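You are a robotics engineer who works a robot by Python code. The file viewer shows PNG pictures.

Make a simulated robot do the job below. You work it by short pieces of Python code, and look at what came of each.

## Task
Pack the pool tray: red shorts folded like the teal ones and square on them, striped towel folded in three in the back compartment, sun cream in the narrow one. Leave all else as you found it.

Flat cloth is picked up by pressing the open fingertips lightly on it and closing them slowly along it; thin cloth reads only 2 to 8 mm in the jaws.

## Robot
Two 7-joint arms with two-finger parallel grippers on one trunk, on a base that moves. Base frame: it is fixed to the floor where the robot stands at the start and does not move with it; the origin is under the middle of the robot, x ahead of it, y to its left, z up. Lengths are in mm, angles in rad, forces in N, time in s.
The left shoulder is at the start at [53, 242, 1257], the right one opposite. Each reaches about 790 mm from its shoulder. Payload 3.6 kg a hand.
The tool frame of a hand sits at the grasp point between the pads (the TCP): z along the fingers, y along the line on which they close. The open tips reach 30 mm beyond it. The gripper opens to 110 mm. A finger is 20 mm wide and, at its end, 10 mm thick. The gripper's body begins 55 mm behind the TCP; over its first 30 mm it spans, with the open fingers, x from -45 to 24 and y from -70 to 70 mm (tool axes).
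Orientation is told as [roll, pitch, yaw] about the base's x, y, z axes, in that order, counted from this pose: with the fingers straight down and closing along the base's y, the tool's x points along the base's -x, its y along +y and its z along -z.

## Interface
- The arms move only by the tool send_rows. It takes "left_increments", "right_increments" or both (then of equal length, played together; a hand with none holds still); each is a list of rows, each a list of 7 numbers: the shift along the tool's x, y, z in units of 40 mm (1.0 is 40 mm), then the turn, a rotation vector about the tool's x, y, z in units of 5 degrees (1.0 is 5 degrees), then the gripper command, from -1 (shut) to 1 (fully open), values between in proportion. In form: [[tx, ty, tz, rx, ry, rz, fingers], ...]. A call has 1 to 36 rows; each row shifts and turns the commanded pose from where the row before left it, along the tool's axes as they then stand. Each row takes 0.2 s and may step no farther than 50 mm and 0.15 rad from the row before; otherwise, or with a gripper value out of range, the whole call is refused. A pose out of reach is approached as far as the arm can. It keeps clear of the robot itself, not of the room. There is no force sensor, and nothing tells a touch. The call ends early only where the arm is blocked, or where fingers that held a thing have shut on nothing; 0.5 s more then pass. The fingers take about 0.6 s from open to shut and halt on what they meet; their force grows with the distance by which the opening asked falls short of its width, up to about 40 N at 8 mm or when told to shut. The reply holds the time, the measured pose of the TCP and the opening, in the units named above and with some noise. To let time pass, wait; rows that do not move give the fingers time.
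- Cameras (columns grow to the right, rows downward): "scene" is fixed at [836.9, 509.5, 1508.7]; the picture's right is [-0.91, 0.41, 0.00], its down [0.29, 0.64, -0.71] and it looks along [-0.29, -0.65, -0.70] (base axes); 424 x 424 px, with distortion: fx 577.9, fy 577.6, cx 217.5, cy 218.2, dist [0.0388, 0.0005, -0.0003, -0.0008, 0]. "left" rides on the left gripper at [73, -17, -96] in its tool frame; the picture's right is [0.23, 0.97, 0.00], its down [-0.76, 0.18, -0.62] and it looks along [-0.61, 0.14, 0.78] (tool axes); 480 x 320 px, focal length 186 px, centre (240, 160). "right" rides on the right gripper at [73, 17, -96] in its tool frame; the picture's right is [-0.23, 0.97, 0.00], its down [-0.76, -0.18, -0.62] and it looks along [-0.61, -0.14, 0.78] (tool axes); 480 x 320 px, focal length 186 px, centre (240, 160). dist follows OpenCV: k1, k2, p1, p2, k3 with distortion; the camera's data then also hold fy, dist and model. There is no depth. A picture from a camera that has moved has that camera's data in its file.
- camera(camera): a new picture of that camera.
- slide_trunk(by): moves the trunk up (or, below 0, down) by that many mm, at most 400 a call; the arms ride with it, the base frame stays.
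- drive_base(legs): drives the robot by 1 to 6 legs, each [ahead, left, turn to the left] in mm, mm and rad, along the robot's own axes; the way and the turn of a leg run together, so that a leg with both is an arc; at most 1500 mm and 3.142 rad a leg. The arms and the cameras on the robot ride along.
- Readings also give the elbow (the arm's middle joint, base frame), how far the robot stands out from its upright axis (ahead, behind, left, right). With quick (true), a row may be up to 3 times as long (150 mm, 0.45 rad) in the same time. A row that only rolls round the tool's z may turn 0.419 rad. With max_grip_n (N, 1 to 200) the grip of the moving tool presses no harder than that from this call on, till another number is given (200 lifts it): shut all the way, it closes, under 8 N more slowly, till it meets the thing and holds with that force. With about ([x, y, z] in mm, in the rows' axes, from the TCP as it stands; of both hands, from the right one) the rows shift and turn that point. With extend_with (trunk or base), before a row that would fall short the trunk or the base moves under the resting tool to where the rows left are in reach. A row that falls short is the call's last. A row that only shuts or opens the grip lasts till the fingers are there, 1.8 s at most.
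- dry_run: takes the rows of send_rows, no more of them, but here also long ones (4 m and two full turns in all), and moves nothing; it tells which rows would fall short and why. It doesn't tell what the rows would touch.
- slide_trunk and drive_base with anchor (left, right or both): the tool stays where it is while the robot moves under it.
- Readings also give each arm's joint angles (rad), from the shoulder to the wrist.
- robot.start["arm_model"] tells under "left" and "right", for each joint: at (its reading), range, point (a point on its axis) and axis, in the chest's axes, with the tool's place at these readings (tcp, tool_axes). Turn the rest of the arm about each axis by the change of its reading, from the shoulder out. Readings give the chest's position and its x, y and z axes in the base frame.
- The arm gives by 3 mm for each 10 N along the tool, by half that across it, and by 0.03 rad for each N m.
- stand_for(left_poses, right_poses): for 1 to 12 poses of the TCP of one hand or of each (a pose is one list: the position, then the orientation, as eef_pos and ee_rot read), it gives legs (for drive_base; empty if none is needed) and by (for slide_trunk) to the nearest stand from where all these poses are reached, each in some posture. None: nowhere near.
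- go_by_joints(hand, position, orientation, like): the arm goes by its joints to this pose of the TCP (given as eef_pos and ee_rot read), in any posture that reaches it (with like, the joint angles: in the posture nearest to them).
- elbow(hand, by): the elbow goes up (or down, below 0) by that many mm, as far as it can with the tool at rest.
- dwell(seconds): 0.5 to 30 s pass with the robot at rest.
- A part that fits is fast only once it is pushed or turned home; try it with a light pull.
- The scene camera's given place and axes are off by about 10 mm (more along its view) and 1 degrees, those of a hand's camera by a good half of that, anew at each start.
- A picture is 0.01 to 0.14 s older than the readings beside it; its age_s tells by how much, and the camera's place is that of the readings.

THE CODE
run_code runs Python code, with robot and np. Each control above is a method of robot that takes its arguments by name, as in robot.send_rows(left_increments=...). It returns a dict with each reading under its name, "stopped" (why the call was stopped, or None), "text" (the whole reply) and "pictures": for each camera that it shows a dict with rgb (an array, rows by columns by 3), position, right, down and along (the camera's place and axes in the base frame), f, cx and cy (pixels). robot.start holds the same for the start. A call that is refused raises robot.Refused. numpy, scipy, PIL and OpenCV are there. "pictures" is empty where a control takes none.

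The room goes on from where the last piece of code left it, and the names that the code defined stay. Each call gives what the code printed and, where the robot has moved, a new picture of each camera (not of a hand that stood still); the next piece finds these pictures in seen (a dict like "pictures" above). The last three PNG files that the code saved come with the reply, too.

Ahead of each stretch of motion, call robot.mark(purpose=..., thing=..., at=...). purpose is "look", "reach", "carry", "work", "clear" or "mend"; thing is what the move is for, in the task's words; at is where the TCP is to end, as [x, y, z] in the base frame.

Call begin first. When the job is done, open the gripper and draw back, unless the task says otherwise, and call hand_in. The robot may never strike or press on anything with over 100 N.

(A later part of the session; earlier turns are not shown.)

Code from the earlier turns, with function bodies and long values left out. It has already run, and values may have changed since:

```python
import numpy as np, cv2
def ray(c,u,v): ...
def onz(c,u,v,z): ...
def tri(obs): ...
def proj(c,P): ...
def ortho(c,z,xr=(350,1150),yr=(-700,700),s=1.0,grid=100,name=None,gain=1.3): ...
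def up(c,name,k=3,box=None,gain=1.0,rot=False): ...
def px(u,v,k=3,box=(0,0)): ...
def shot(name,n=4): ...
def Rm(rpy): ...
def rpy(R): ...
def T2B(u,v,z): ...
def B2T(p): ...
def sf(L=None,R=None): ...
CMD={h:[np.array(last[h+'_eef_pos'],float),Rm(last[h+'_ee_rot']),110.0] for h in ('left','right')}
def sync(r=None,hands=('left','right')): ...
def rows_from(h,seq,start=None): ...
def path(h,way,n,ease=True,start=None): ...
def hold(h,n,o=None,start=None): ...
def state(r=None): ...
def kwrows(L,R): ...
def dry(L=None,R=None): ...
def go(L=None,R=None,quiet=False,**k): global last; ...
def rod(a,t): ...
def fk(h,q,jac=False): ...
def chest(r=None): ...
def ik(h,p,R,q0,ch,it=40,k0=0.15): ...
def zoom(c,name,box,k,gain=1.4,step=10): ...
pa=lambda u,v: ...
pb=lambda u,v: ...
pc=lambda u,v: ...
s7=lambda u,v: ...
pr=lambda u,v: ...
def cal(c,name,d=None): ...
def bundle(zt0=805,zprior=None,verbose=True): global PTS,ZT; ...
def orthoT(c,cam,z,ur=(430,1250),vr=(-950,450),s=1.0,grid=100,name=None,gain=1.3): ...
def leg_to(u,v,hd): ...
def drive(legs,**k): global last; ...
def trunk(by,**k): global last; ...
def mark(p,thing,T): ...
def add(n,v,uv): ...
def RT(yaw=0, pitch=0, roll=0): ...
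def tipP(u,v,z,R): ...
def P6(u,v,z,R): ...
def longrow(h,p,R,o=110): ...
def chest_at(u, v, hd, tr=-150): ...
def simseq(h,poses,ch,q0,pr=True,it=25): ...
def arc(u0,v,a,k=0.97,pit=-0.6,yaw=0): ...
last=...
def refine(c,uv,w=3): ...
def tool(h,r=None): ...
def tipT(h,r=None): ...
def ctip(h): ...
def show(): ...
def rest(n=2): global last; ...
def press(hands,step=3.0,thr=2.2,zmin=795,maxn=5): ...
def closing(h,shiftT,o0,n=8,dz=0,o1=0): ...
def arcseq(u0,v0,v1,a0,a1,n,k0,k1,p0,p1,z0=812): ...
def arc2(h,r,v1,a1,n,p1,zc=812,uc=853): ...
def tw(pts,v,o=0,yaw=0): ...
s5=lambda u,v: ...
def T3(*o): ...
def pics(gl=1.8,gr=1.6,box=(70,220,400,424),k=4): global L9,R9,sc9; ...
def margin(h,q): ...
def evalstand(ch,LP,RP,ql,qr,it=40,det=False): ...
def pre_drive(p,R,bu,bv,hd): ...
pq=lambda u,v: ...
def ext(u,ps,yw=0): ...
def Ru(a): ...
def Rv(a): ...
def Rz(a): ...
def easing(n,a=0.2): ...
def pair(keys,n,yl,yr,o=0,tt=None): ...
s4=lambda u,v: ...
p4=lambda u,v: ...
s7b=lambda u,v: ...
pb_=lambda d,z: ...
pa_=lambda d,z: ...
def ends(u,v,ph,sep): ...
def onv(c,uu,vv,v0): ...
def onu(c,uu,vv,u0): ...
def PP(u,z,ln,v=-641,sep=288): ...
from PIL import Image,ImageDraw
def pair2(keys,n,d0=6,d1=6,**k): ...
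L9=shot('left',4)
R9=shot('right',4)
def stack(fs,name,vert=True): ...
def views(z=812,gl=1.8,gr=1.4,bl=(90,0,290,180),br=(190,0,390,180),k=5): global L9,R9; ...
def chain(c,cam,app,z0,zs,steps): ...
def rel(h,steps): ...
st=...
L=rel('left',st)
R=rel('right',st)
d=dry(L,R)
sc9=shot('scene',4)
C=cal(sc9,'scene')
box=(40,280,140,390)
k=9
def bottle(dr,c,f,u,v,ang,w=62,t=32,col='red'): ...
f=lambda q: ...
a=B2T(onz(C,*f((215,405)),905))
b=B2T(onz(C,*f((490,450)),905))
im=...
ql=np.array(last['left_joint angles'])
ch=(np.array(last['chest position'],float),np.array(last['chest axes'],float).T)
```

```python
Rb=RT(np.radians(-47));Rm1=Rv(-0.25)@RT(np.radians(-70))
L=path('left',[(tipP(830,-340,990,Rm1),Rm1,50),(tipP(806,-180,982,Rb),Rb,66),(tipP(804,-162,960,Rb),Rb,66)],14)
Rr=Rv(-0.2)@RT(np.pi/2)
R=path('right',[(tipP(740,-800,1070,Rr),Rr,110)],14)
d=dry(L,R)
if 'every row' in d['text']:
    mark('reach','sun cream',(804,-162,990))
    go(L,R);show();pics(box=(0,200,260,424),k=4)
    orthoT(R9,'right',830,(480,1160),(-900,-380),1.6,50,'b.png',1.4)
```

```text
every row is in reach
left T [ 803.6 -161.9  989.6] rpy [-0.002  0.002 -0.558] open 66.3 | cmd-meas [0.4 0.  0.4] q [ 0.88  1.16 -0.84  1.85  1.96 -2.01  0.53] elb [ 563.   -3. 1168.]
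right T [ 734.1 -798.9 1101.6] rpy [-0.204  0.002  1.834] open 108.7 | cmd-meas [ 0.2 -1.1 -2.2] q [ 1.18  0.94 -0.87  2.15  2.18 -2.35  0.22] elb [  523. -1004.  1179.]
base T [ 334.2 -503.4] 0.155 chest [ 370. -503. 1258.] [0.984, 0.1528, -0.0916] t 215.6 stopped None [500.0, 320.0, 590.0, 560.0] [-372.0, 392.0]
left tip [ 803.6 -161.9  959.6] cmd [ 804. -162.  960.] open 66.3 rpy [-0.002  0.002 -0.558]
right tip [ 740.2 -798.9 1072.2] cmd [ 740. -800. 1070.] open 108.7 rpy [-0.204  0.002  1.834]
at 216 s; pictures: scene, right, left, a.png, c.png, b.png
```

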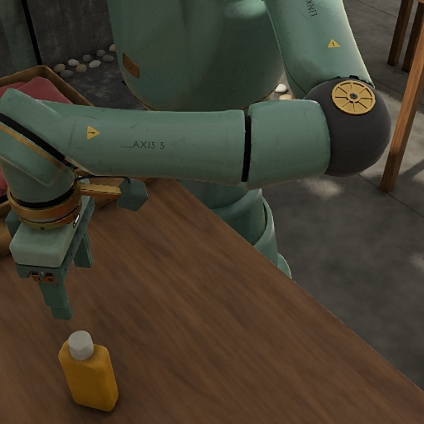

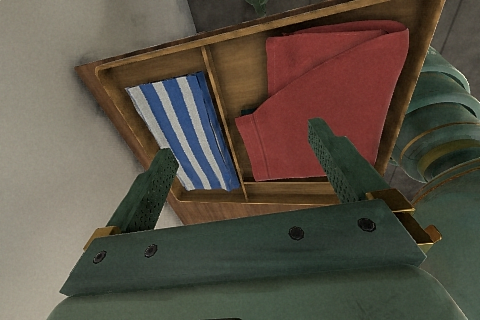

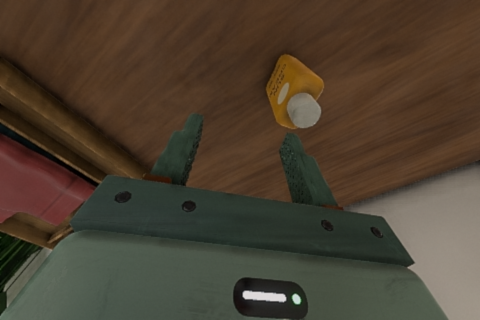

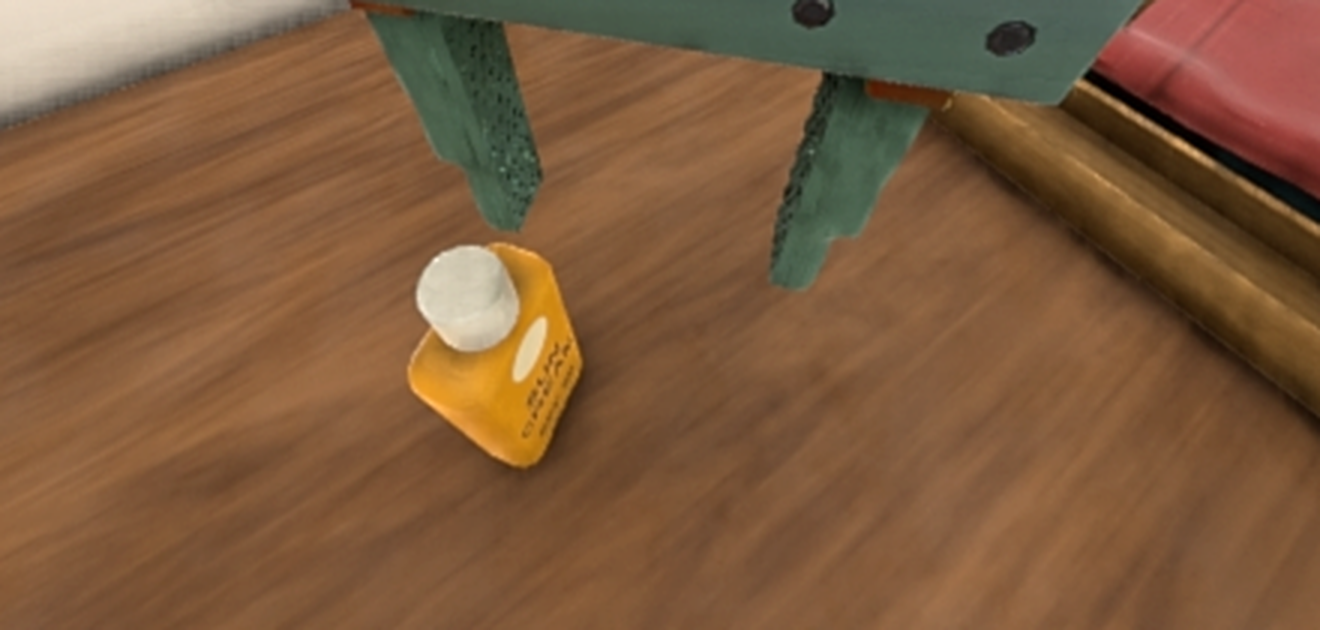

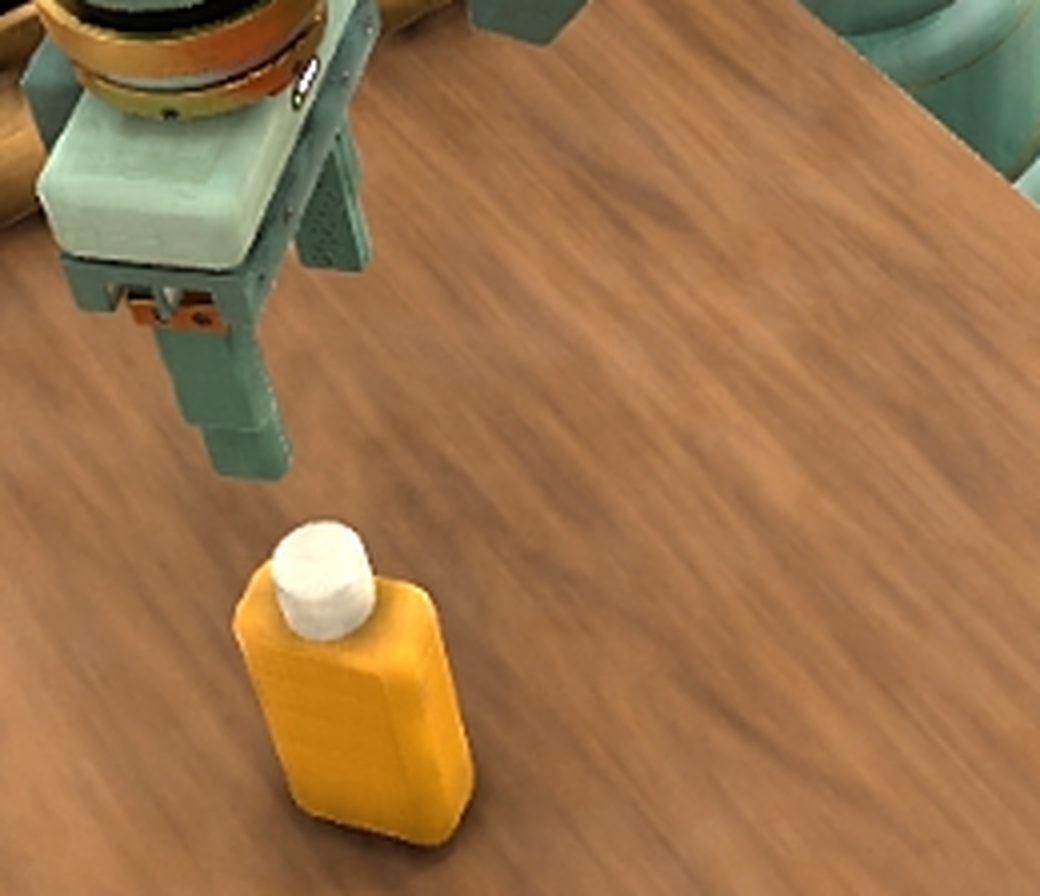

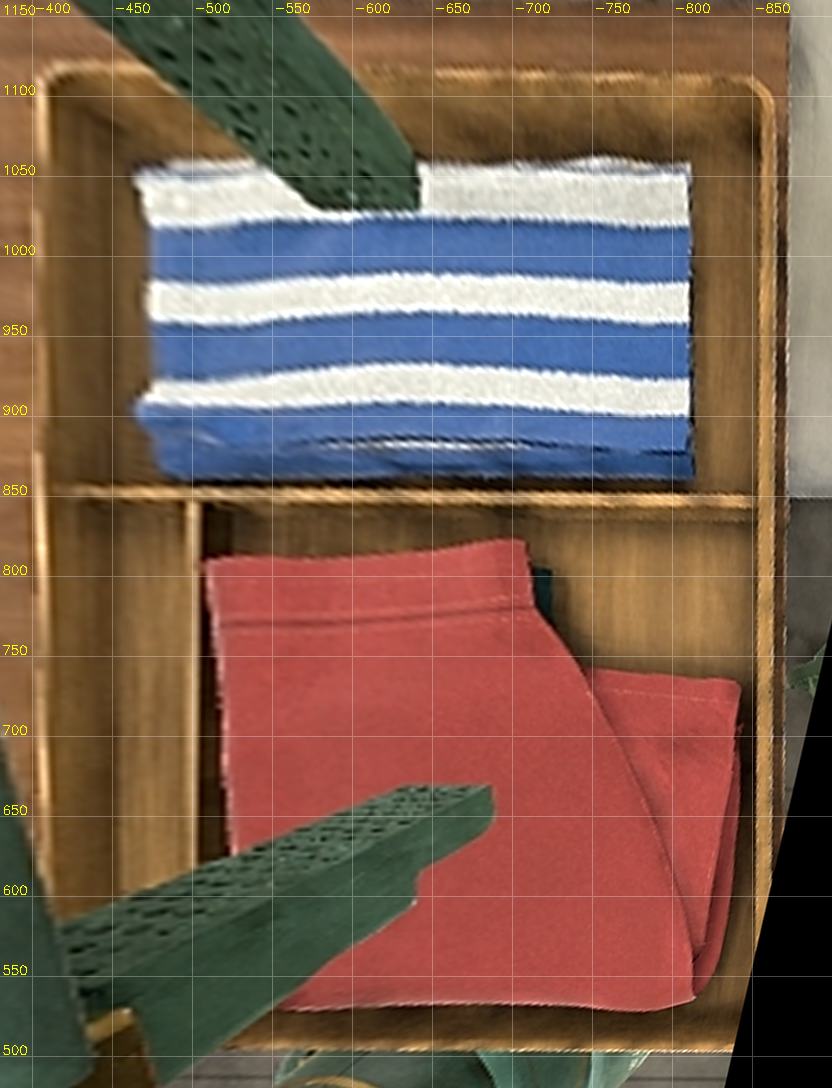

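```python
import time
L9=shot('left',3);sc9=shot('scene',3);C=cal(sc9,'scene');CL=cal(L9,'left')
box=(40,310,140,424);k=8
up(sc9,'c.png',gain=1.9,k=k,box=box);up(L9,'a.png',gain=1.8,k=8,box=(240,40,350,150))
print(T3((C,*px(322,558,4,(0,200))),(CL,*pq(460,280))))
print([ (B2T(p+30*Q[:,2]).round().tolist(),round(o)) for p,Q,o in L])
print(last['text'])
```

```text
(array([ 828.3, -111.1,  944.1]), [0.3, 0.3])
[([851.0, -491.0, 960.0], 23), ([848.0, -473.0, 966.0], 26), ([845.0, -445.0, 974.0], 31), ([841.0, -415.0, 982.0], 37), ([837.0, -385.0, 987.0], 42), ([832.0, -356.0, 990.0], 47), ([828.0, -325.0, 990.0], 51), ([823.0, -293.0, 989.0], 54), ([819.0, -260.0, 988.0], 57), ([814.0, -229.0, 987.0], 61), ([809.0, -200.0, 984.0], 64), ([806.0, -177.0, 981.0], 66), ([804.0, -166.0, 966.0], 66), ([804.0, -162.0, 960.0], 66)]
time_s: 215.6
left_eef_pos: [818.0, 54.2, 989.6]
left_ee_rot: [-0.002, 0.002, -0.558]
left_opening: 66.3
left_joint angles: [0.881, 1.161, -0.843, 1.852, 1.963, -2.011, 0.529]
left_elbow: [544.1, 145.0, 1168.0]
right_eef_pos: [917.7, -578.7, 1101.6]
right_ee_rot: [-0.204, 0.002, 1.834]
right_opening: 108.7
right_joint angles: [1.18, 0.942, -0.873, 2.15, 2.183, -2.346, 0.223]
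right_elbow: [767.2, -832.0, 1179.0]
left joints allow a turn about the tool's z of: [3.84, -2.443]
right joints allow a turn about the tool's z of: [2.967, -3.491]
trunk travel left (down, up): [-372.0, 392.0]
robot x, y, heading: [454.4, -398.3, 0.155]
stands out: [500.0, 320.0, 590.0, 560.0]
chest position: [489.2, -388.3, 1257.9]
chest axes: [[0.984, 0.1528, -0.0916], [-0.1535, 0.9882, 0.0], [0.0906, 0.0141, 0.9958]]
at 216 s; pictures: c.png, a.png
```

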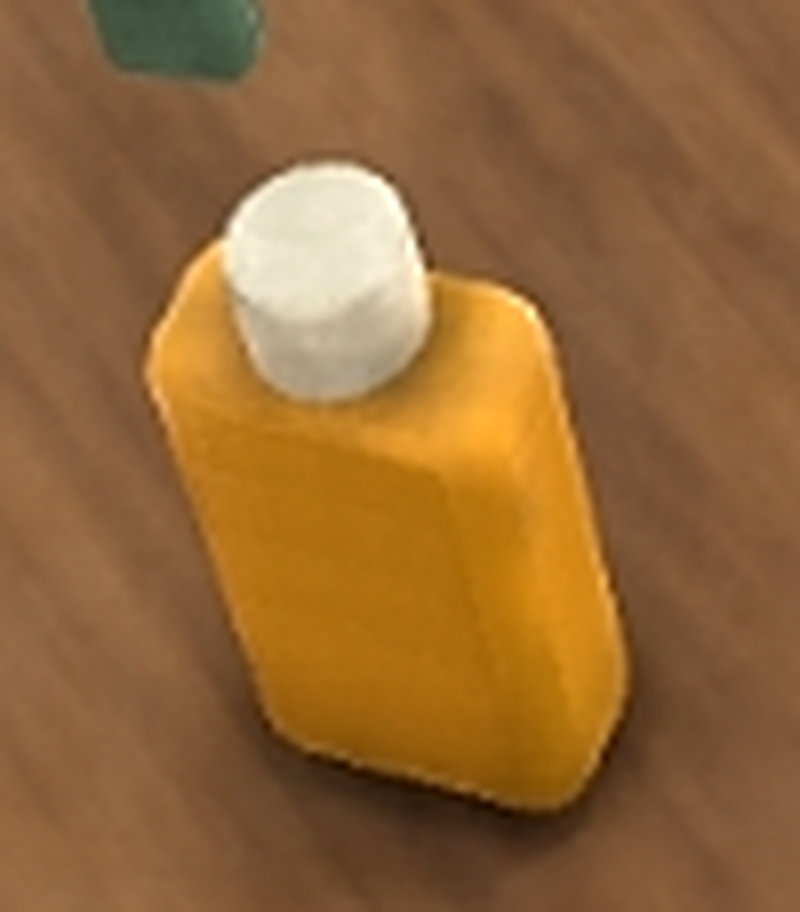

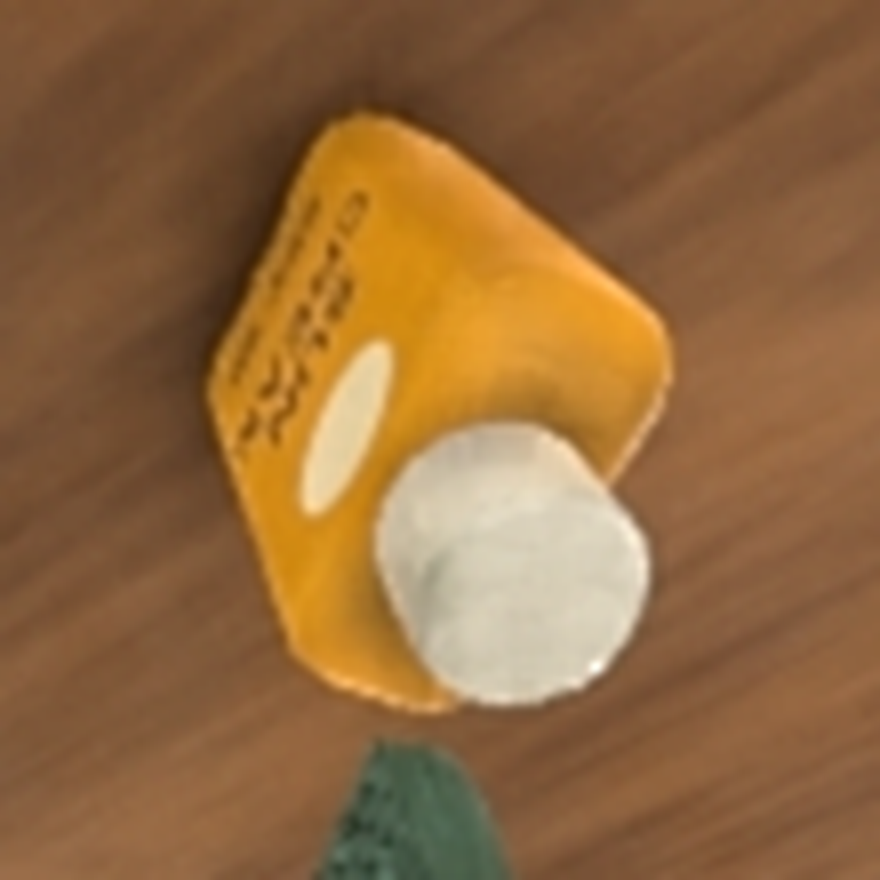

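```python
f=lambda q:px(*q,k,box[:2])
a=B2T(onz(C,*f((300,748)),804));b=B2T(onz(C,*f((520,806)),804));print(a,b,np.degrees(np.arctan2(*(a-b)[[1,0]])))
g=lambda q:px(*q,8,(240,40))
a=B2T(onz(CL,*g((215,375)),805));b=B2T(onz(CL,*g((322,145)),805));print(a,b,np.degrees(np.arctan2(*(a-b)[[1,0]])))
print(T3((C,*f((318,238))),(CL,*g((535,603)))))
def ov(c,raw,box,k,name,*a,gain=1.9):
    im=Image.fromarray(np.clip(raw['rgb']*gain,0,255).astype(np.uint8)).crop(box).resize(((box[2]-box[0])*k,(box[3]-box[1])*k),Image.BICUBIC)
    bottle(ImageDraw.Draw(im),c,lambda q:(q-box[:2]+.5)*k,*a);im.save(name)
ov(C,sc9,box,8,'c.png',827,-112,np.radians(-58),58,33);ov(CL,L9,(240,40,350,150),8,'a.png',827,-112,np.radians(-58),58,33)
```

```text
[ 851.83858771 -125.28098959  804.        ] [829.98564304 -93.97663952 804.        ] -55.08187232969208
[ 832.2797167  -135.67990317  805.        ] [ 808.67578654 -101.11455831  805.        ] -55.67167198267159
(array([ 828.5, -111. ,  943.7]), [0.6, 0.6])
at 216 s; pictures: c.png, a.png
```

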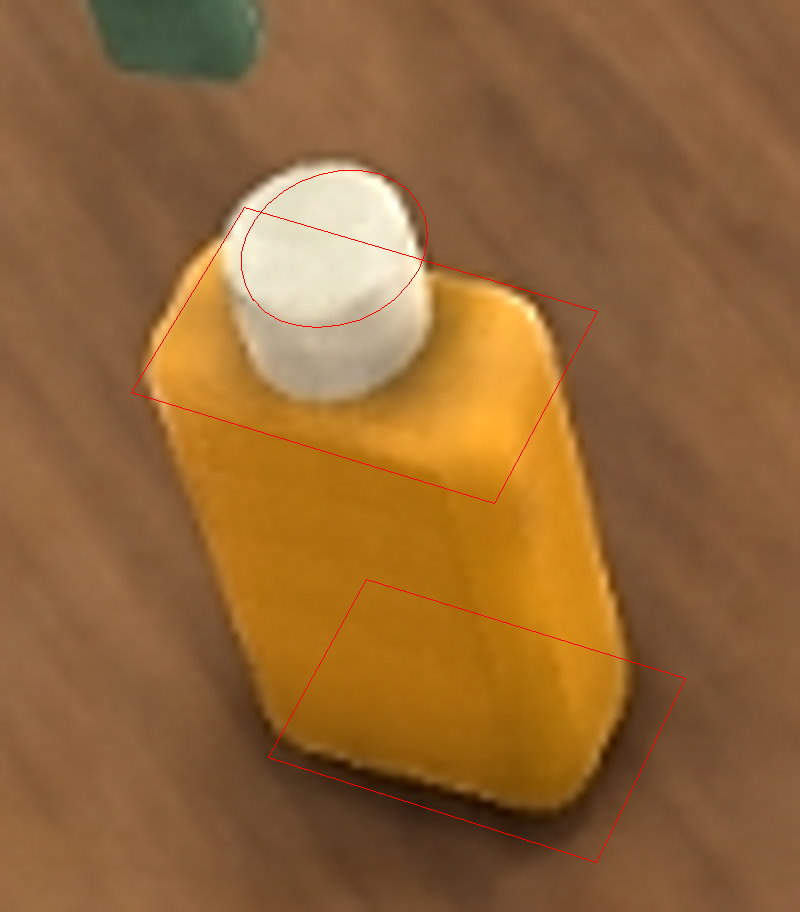

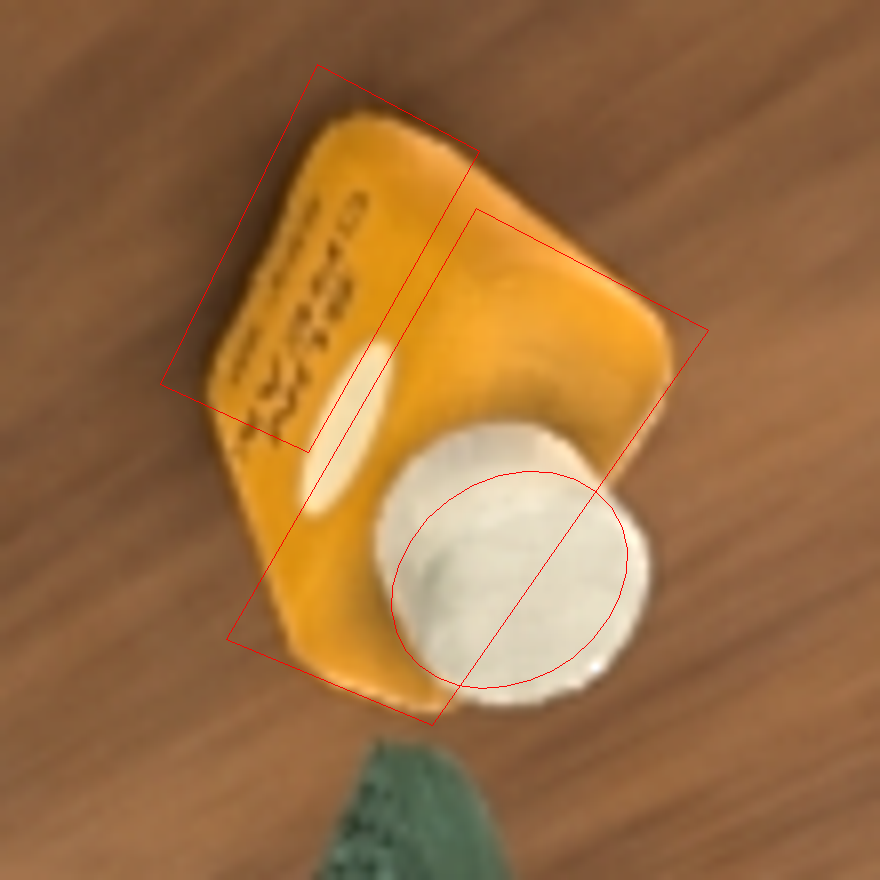

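```python
Rb=RT(np.radians(-55));bu,bv=829,-112.5
L=path('left',[(tipP(817,-137,967,RT(np.radians(-51))),RT(np.radians(-51)),66),(tipP(bu,bv,958,Rb),Rb,66),(tipP(bu,bv,935,Rb),Rb,66),(tipP(bu,bv,878,Rb),Rb,66)],12)
d=dry(L)
if 'every row' in d['text']:
    mark('reach','sun cream',(bu,bv,908))
    go(L,quiet=True);show();pics(box=(0,230,200,424),k=4)
```

```text
every row is in reach
left tip [ 829.  -112.4  878.1] cmd [ 829.  -112.5  878. ] open 66.3 rpy [-0.005  0.002 -0.696]
right tip [ 740.2 -798.9 1072.2] cmd [ 740. -800. 1070.] open 108.7 rpy [-0.204  0.002  1.834]
at 218 s; pictures: scene, left, a.png, b.png, c.png
```

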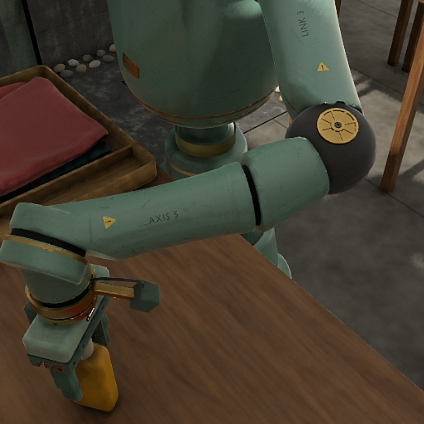

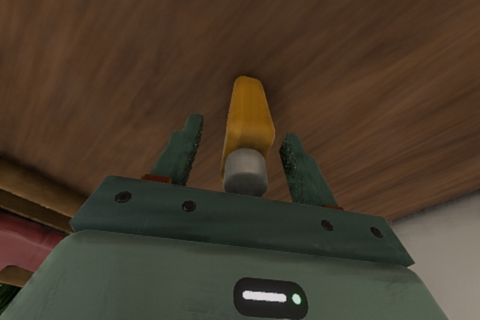

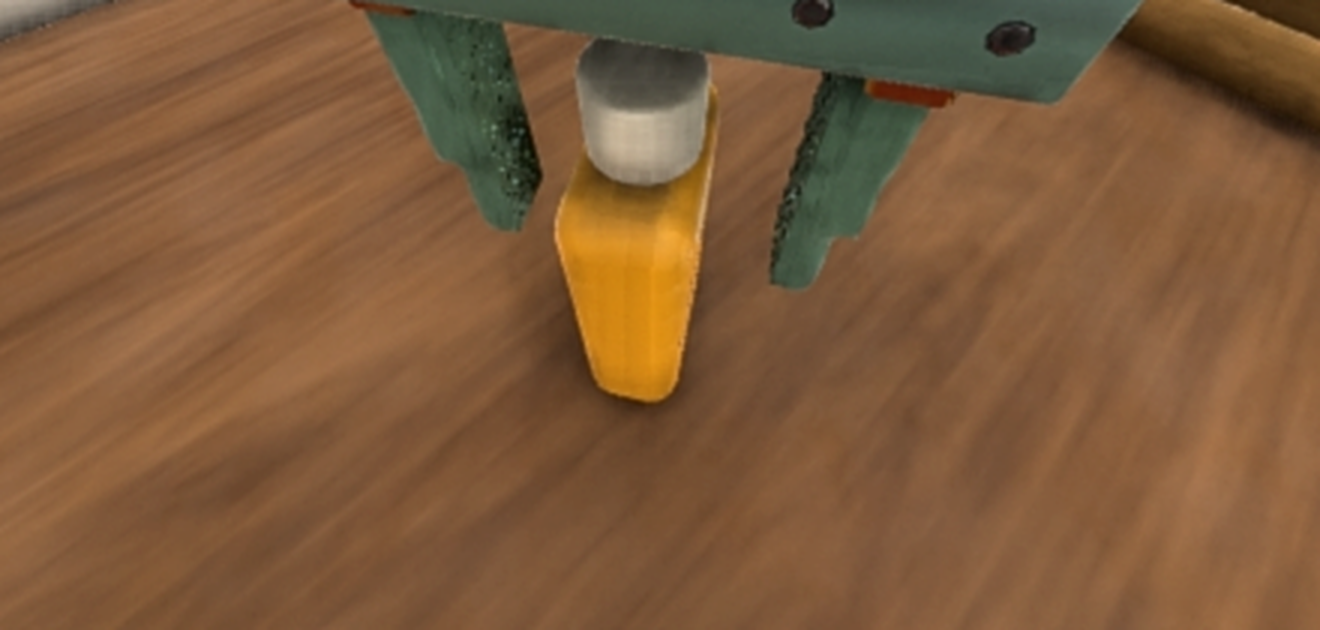

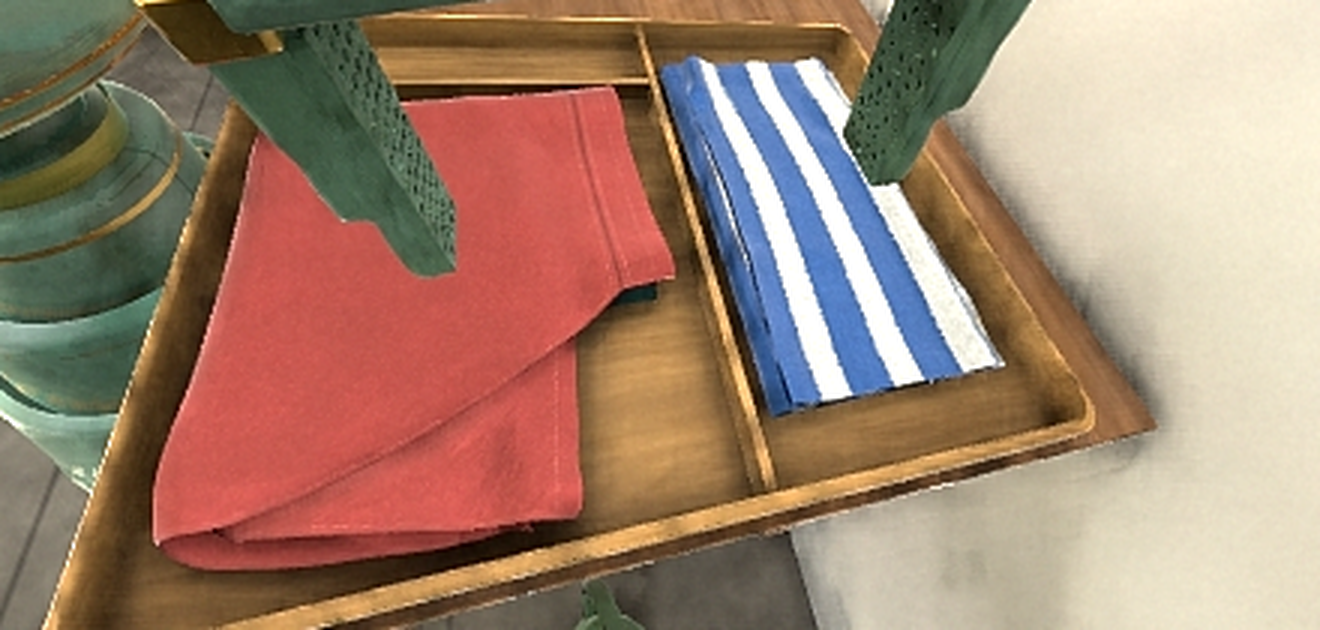

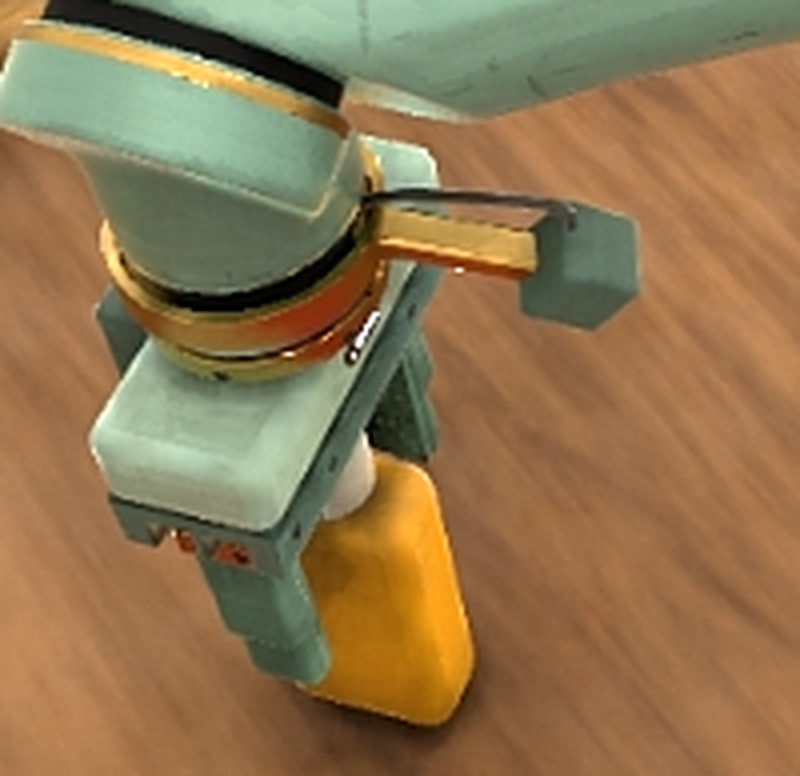

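```python
p,Q,_=CMD['left']
mark('reach','sun cream',(bu,bv,908))
go(L=[(p,Q,0),(p,Q,0)],quiet=True,max_grip_n=12);show()
L9=shot('left');up(L9,'a.png',rot=True,gain=1.8,k=3,box=(20,0,460,210))
```

```text
left tip [ 828.9 -112.6  878.3] cmd [ 829.  -112.5  878. ] open 29.8 rpy [ 0.002  0.    -0.696]
right tip [ 740.1 -799.2 1072.1] cmd [ 740. -800. 1070.] open 108.7 rpy [-0.204  0.002  1.834]
at 222 s; pictures: scene, left, a.png
```

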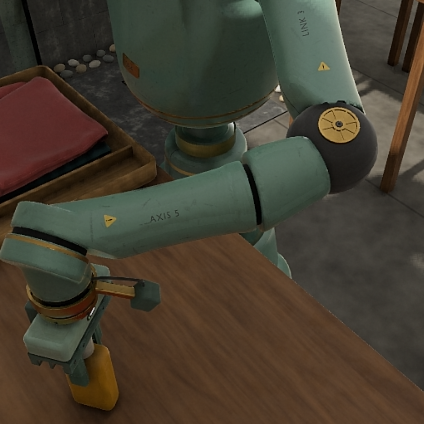

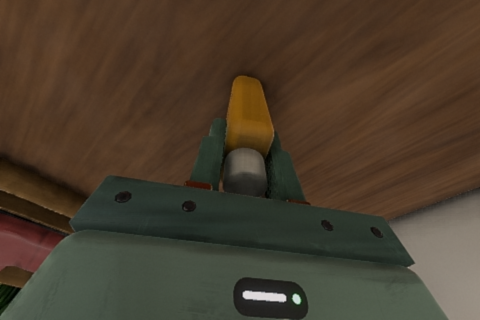

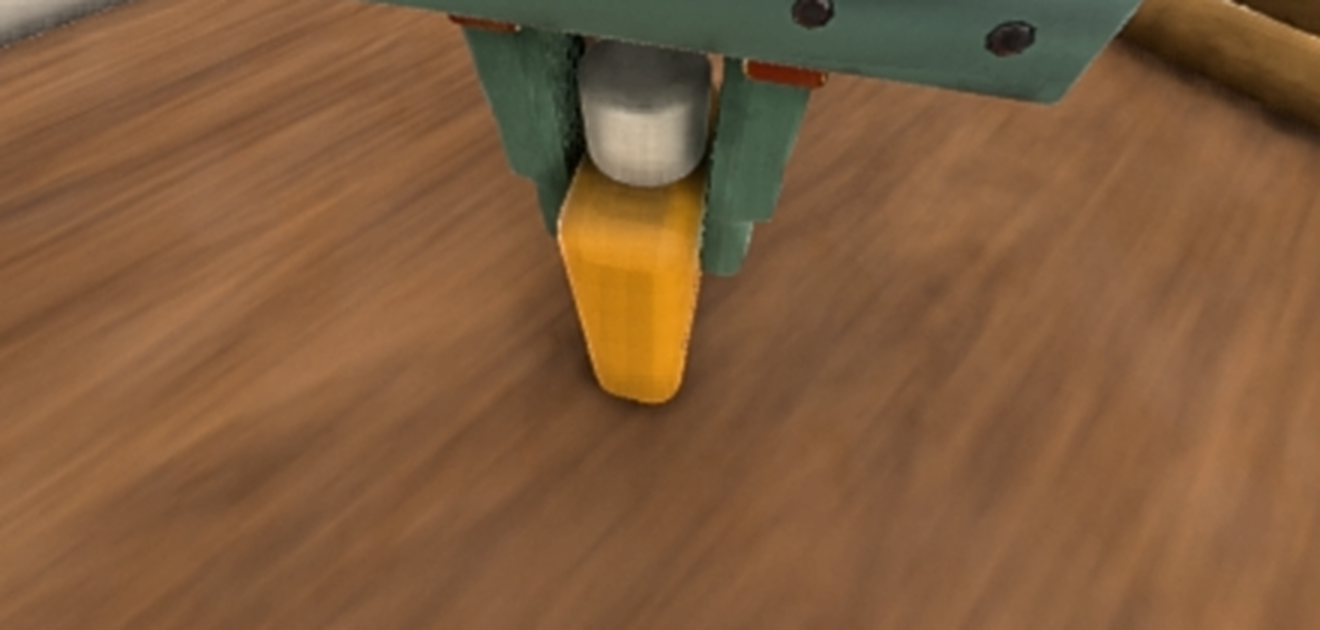

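```python
Q0=RT(0);Qa=RT(np.radians(-50));Qb=RT(np.radians(-12))
L=path('left',[(tipP(bu,bv,900,Rb),Rb,0),(tipP(815,-150,945,Qa),Qa,0),(tipP(722,-400,955,Qb),Qb,0),(tipP(700,-464,950,Q0),Q0,0),(tipP(700,-464,930,Q0),Q0,0)],20)
d=dry(L)
if 'every row' in d['text']:
    mark('carry','sun cream',(700,-464,915))
    go(L,quiet=True);show()
    L9=shot('left',2);up(L9,'a.png',rot=True,gain=1.8,k=3,box=(20,0,460,210));orthoT(L9,'left',835,(560,900),(-560,-380),3,20,'b.png',1.8)
```

```text
every row is in reach
left tip [ 699.9 -464.   930.7] cmd [ 700. -464.  930.] open 29.8 rpy [0.003 0.002 0.264]
right tip [ 739.8 -799.1 1071.7] cmd [ 740. -800. 1070.] open 108.7 rpy [-0.206  0.002  1.834]
at 226 s; pictures: scene, left, a.png, b.png
```

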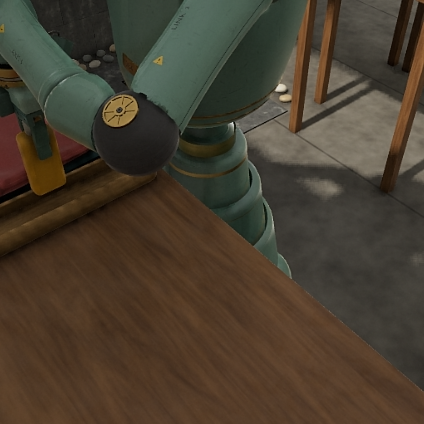

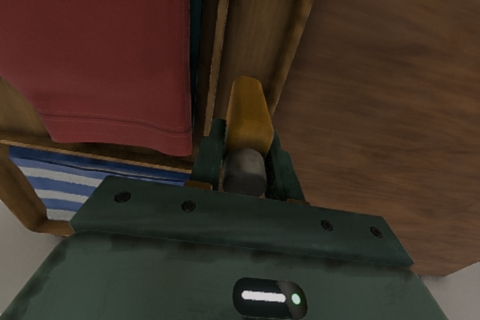

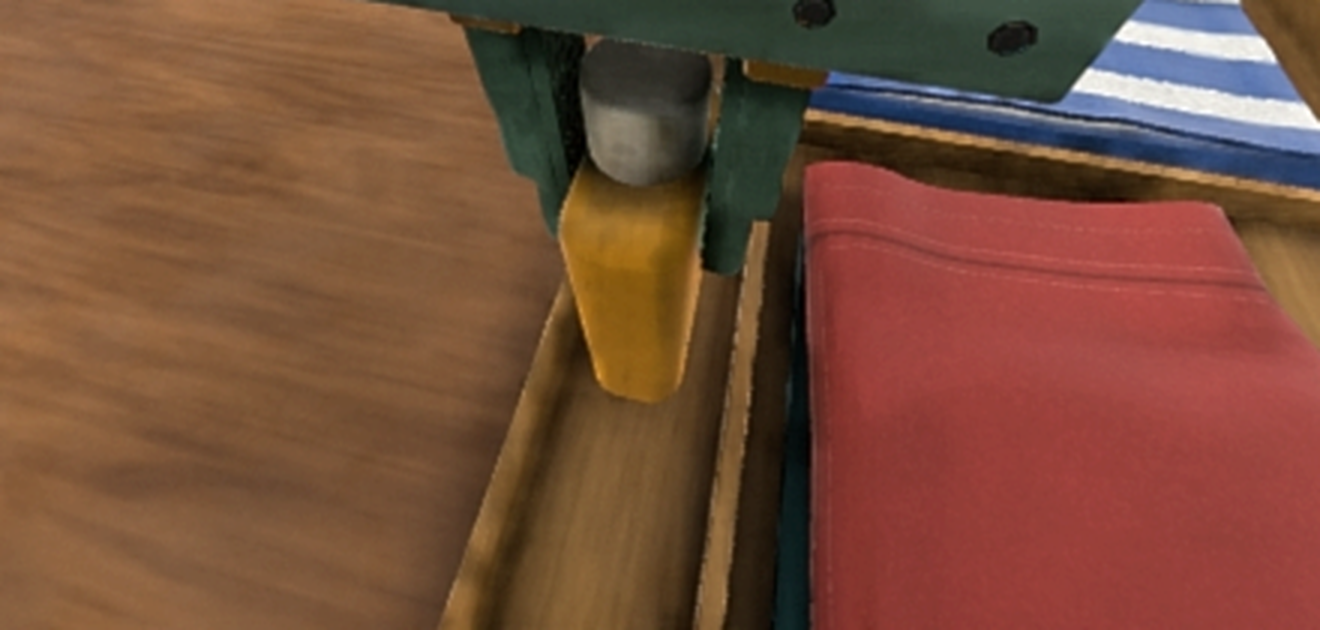

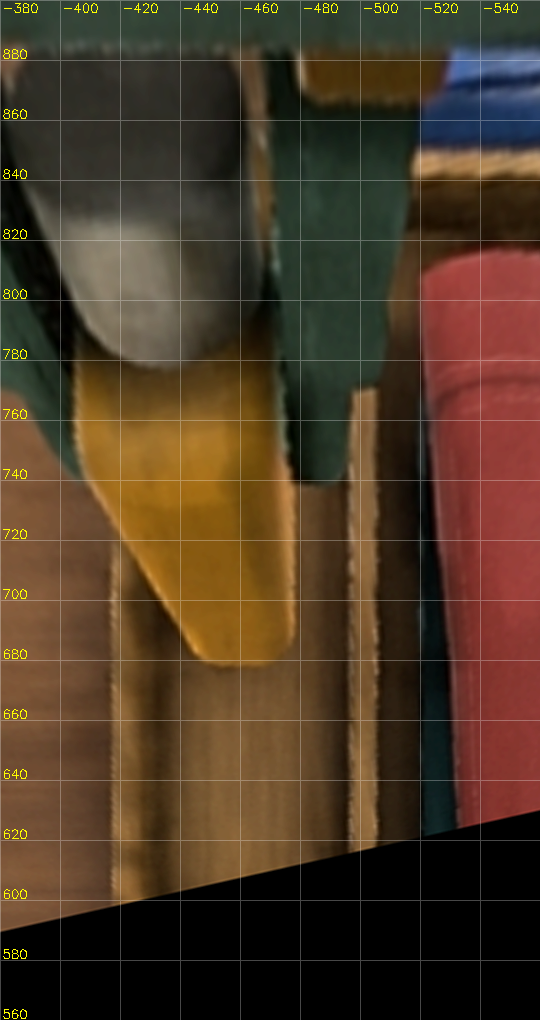

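```python
L=path('left',[(tipP(700,-464,884.5,Q0),Q0,0)],7)
go(L,quiet=True);show()
press(['left'],step=2.0,thr=1.8,zmin=877,maxn=4)
L9=shot('left',2);up(L9,'a.png',rot=True,gain=1.9,k=5,box=(150,30,340,210))
```

```text
left tip [ 700.4 -464.   884.4] cmd [ 700.  -464.   884.5] open 29.8 rpy [0.003 0.002 0.264]
right tip [ 739.8 -799.1 1071.6] cmd [ 740. -800. 1070.] open 108.7 rpy [-0.206  0.002  1.834]
left tip [ 700.2 -463.7  883.6] cmd [ 700.  -464.   882.5] open 29.8 rpy [0.001 0.002 0.264]
right tip [ 739.7 -799.1 1071.7] cmd [ 740. -800. 1070.] open 108.7 rpy [-0.206  0.002  1.834]
left tip [ 700.4 -463.8  883.6] cmd [ 700.  -464.   880.5] open 29.8 rpy [0.001 0.002 0.262]
right tip [ 739.2 -799.1 1071.8] cmd [ 740. -800. 1070.] open 108.7 rpy [-0.206  0.004  1.834]
at 229 s; pictures: scene, left, a.png
```

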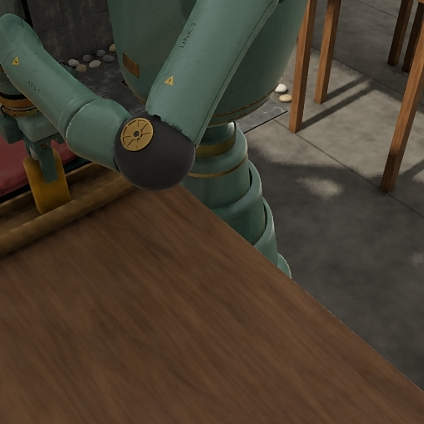

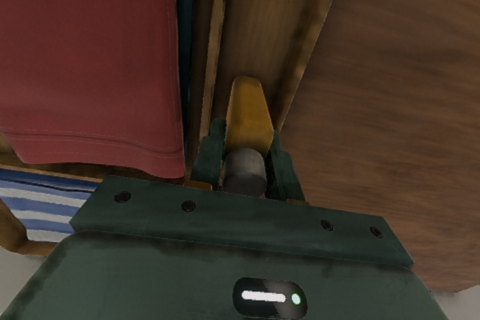

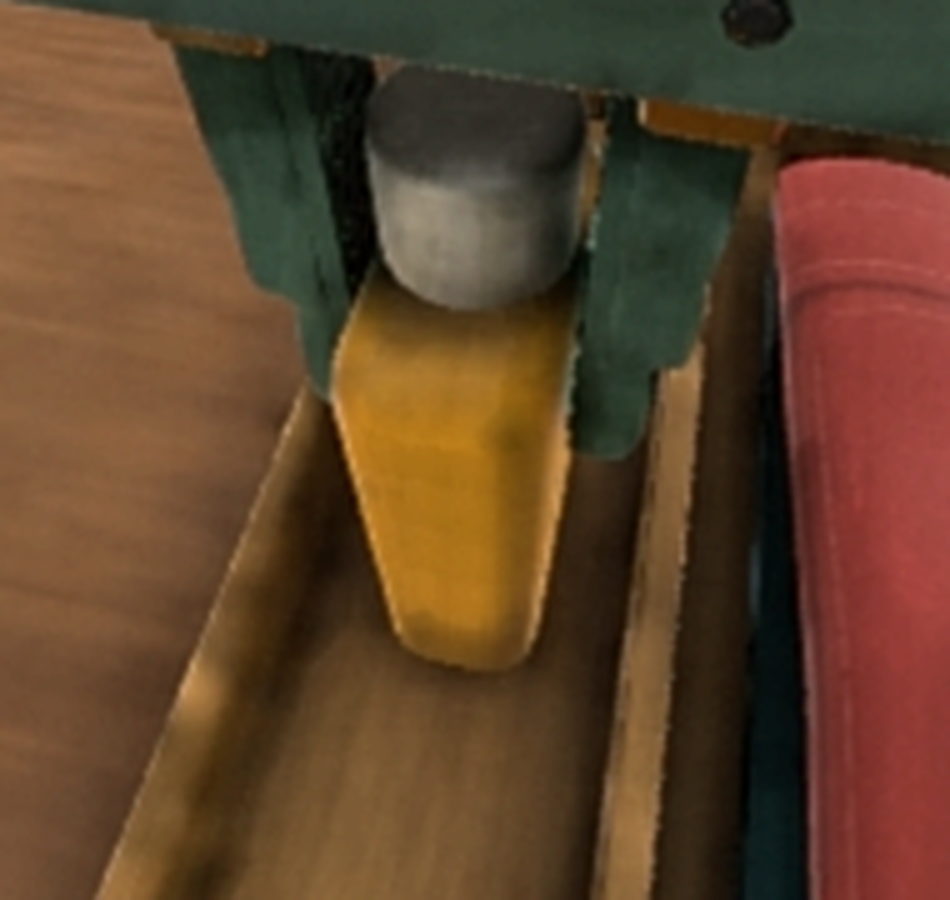

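```python
p=tipP(700,-464,883.3,Q0)
Qe=RT(np.radians(-55))
L=[(p,Q0,32),(p,Q0,44),(p,Q0,60),(p,Q0,72)]
L+=path('left',[(tipP(700,-464,975,Q0),Q0,80),(tipP(700,-460,1005,RT(-0.1)),RT(-0.1),100),(tipP(700,-390,1080,Qe),Qe,110)],15,start=(p,Q0,72))
d=dry(L)
if 'every row' in d['text']:
    mark('clear','sun cream',(700,-390,1110))
    go(L,quiet=True,max_grip_n=200);show()
    L9=shot('left',3);R9=shot('right',3);sc9=shot('scene',3)
    up(L9,'a.png',rot=True,gain=1.8,k=3,box=(20,0,460,220));orthoT(R9,'right',830,(480,1160),(-900,-380),1.6,50,'b.png',1.4);up(sc9,'c.png',gain=2.0,k=5,box=(0,50,200,280))
```

```text
every row is in reach
left tip [ 700.9 -389.9 1080.2] cmd [ 700. -390. 1080.] open 109.2 rpy [-0.002 -0.002 -0.693]
right tip [ 739.3 -799.  1071.7] cmd [ 740. -800. 1070.] open 108.7 rpy [-0.204  0.002  1.834]
at 233 s; pictures: scene, left, a.png, b.png, c.png
```

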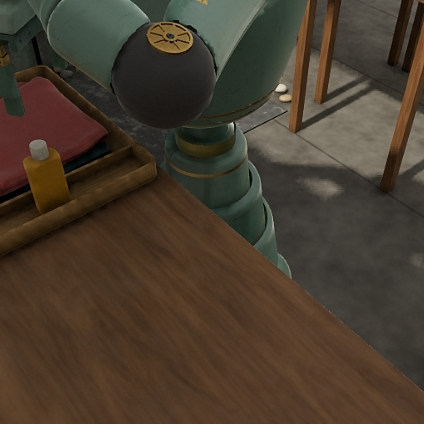

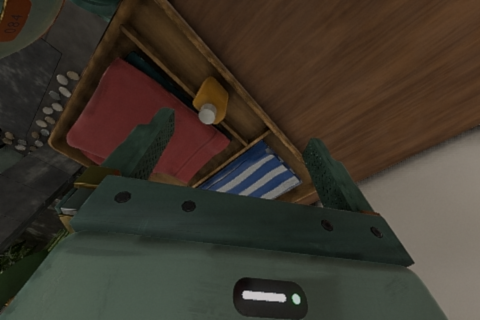

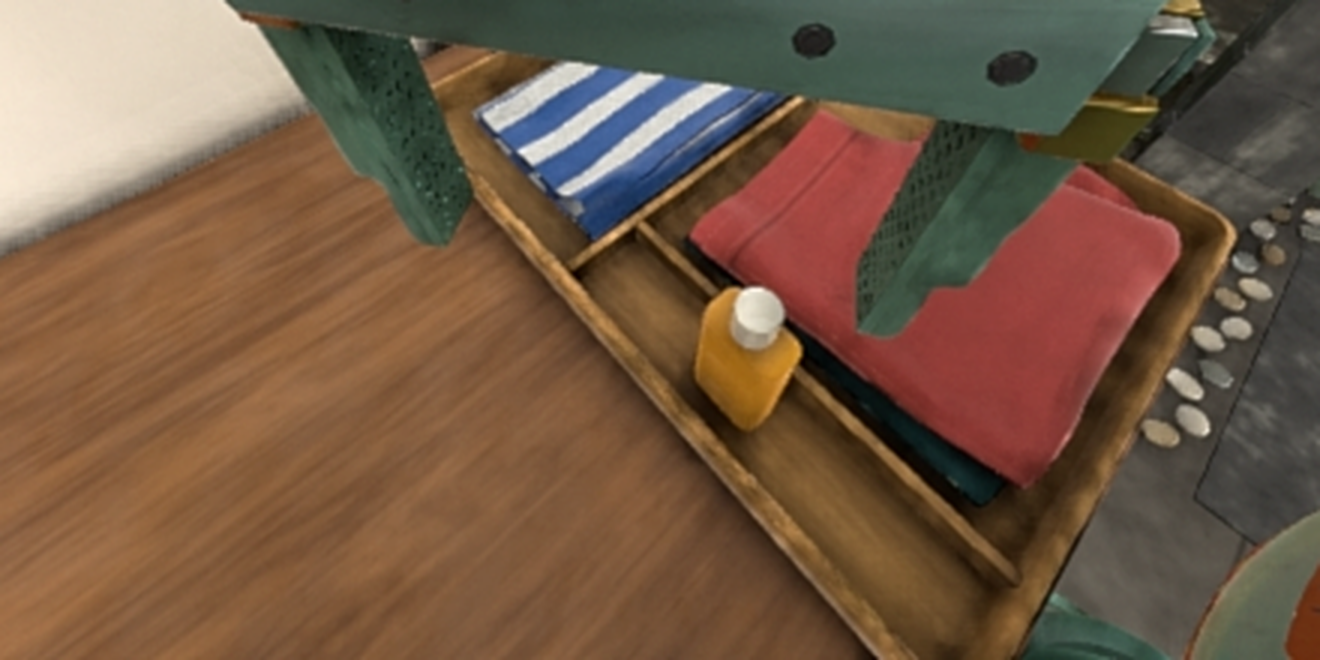

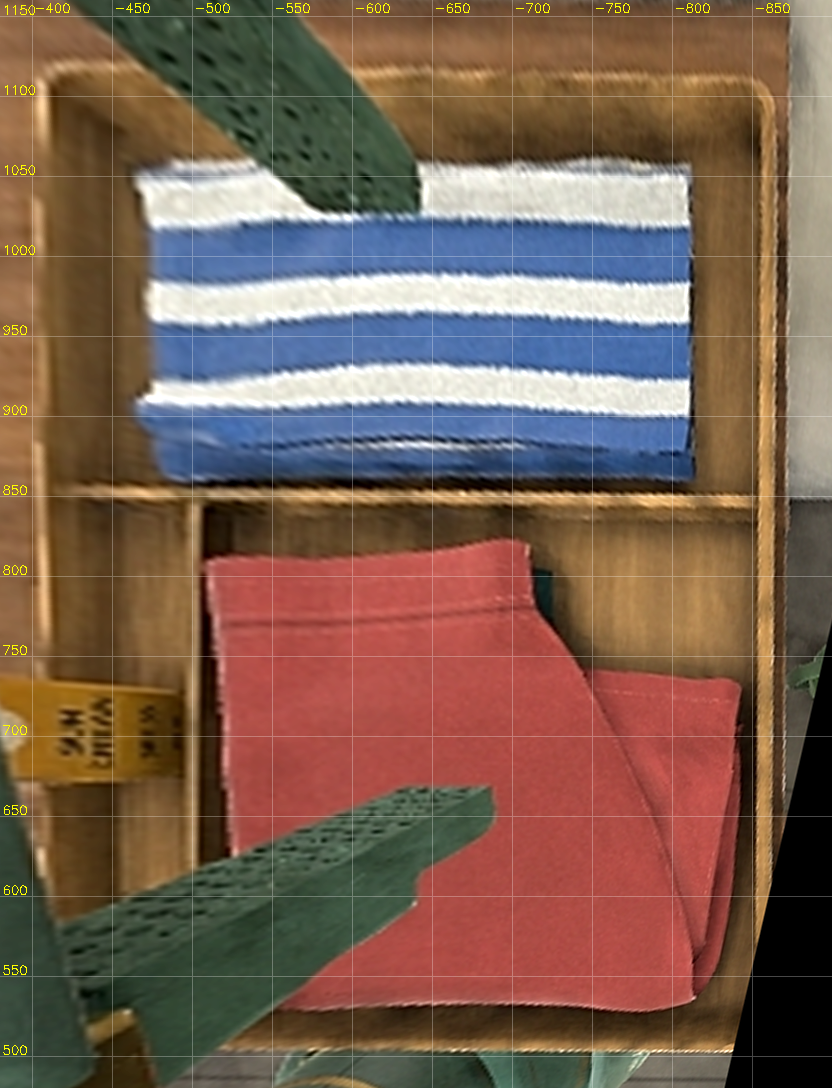

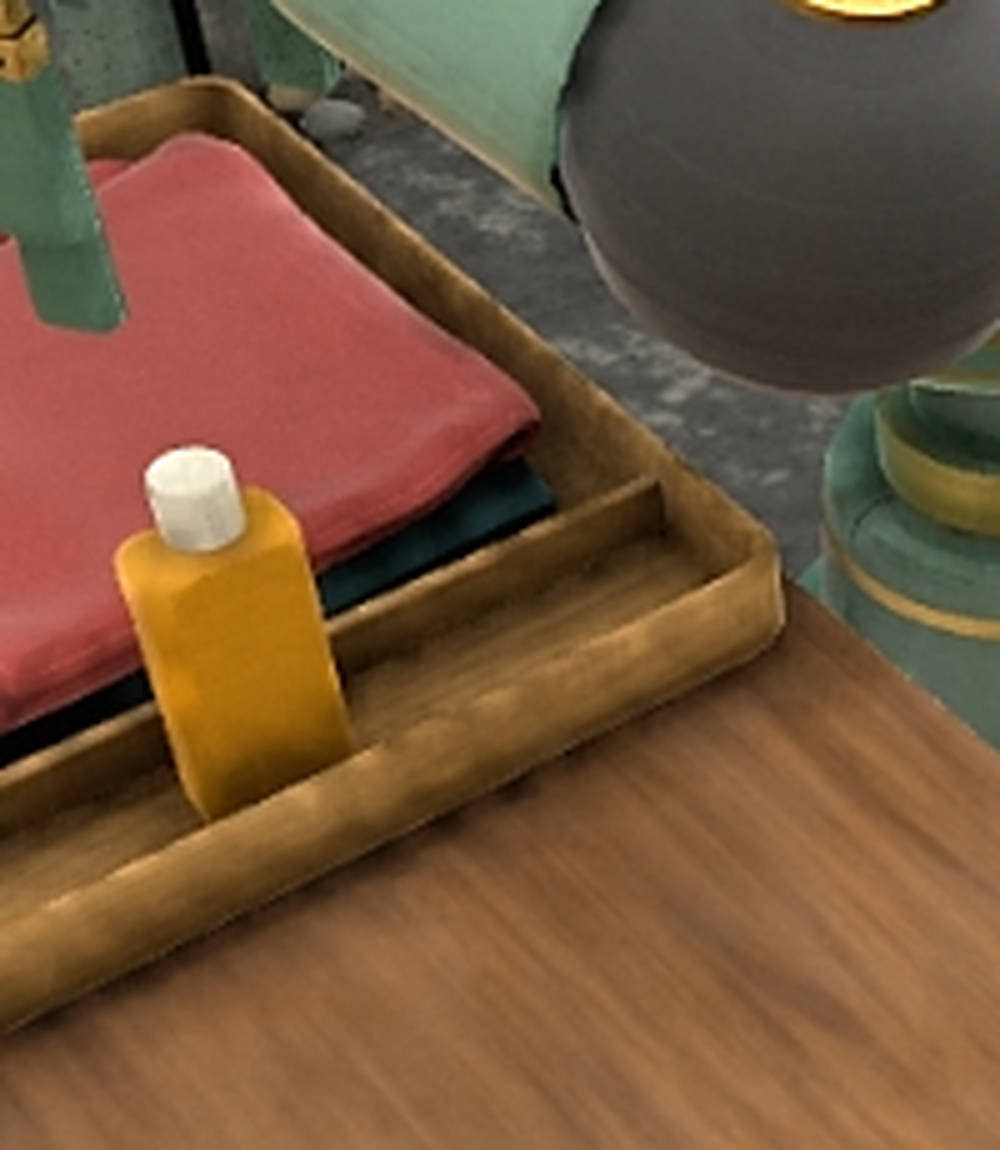

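```python
C=cal(sc9,'scene');CL=cal(L9,'left');CR=cal(R9,'right')
pa=lambda u,v:px(1319-u,659-v,3,(20,0));pc=lambda u,v:px(u,v,5,(0,50))
print('red near-left',T3((CL,*pa(1027,486)),(C,*pc(540,420))))
print('teal near-left',T3((CL,*pa(985,503)),(C,*pc(555,507))))
print('red far-left',B2T(onz(CL,*pa(690,235),838)).round(),'teal far-left',B2T(onz(CL,*pa(684,245),815)).round())
print('bottle cap',T3((CL,*pa(760,310)),(C,*pc(190,472))))
```

```text
red near-left (array([ 540.6, -541.8,  846.7]), [0.2, 0.2])
teal near-left (array([ 545.8, -530.5,  815. ]), [0.2, 0.2])
red far-left [ 804. -521.  838.] teal far-left [ 810. -521.  815.]
bottle cap (array([ 699. , -463. ,  947.2]), [0.1, 0.1])
at 233 s; pictures: none, as the robot has not moved
```

Request:
hand_in()

```text
Handed in.
```

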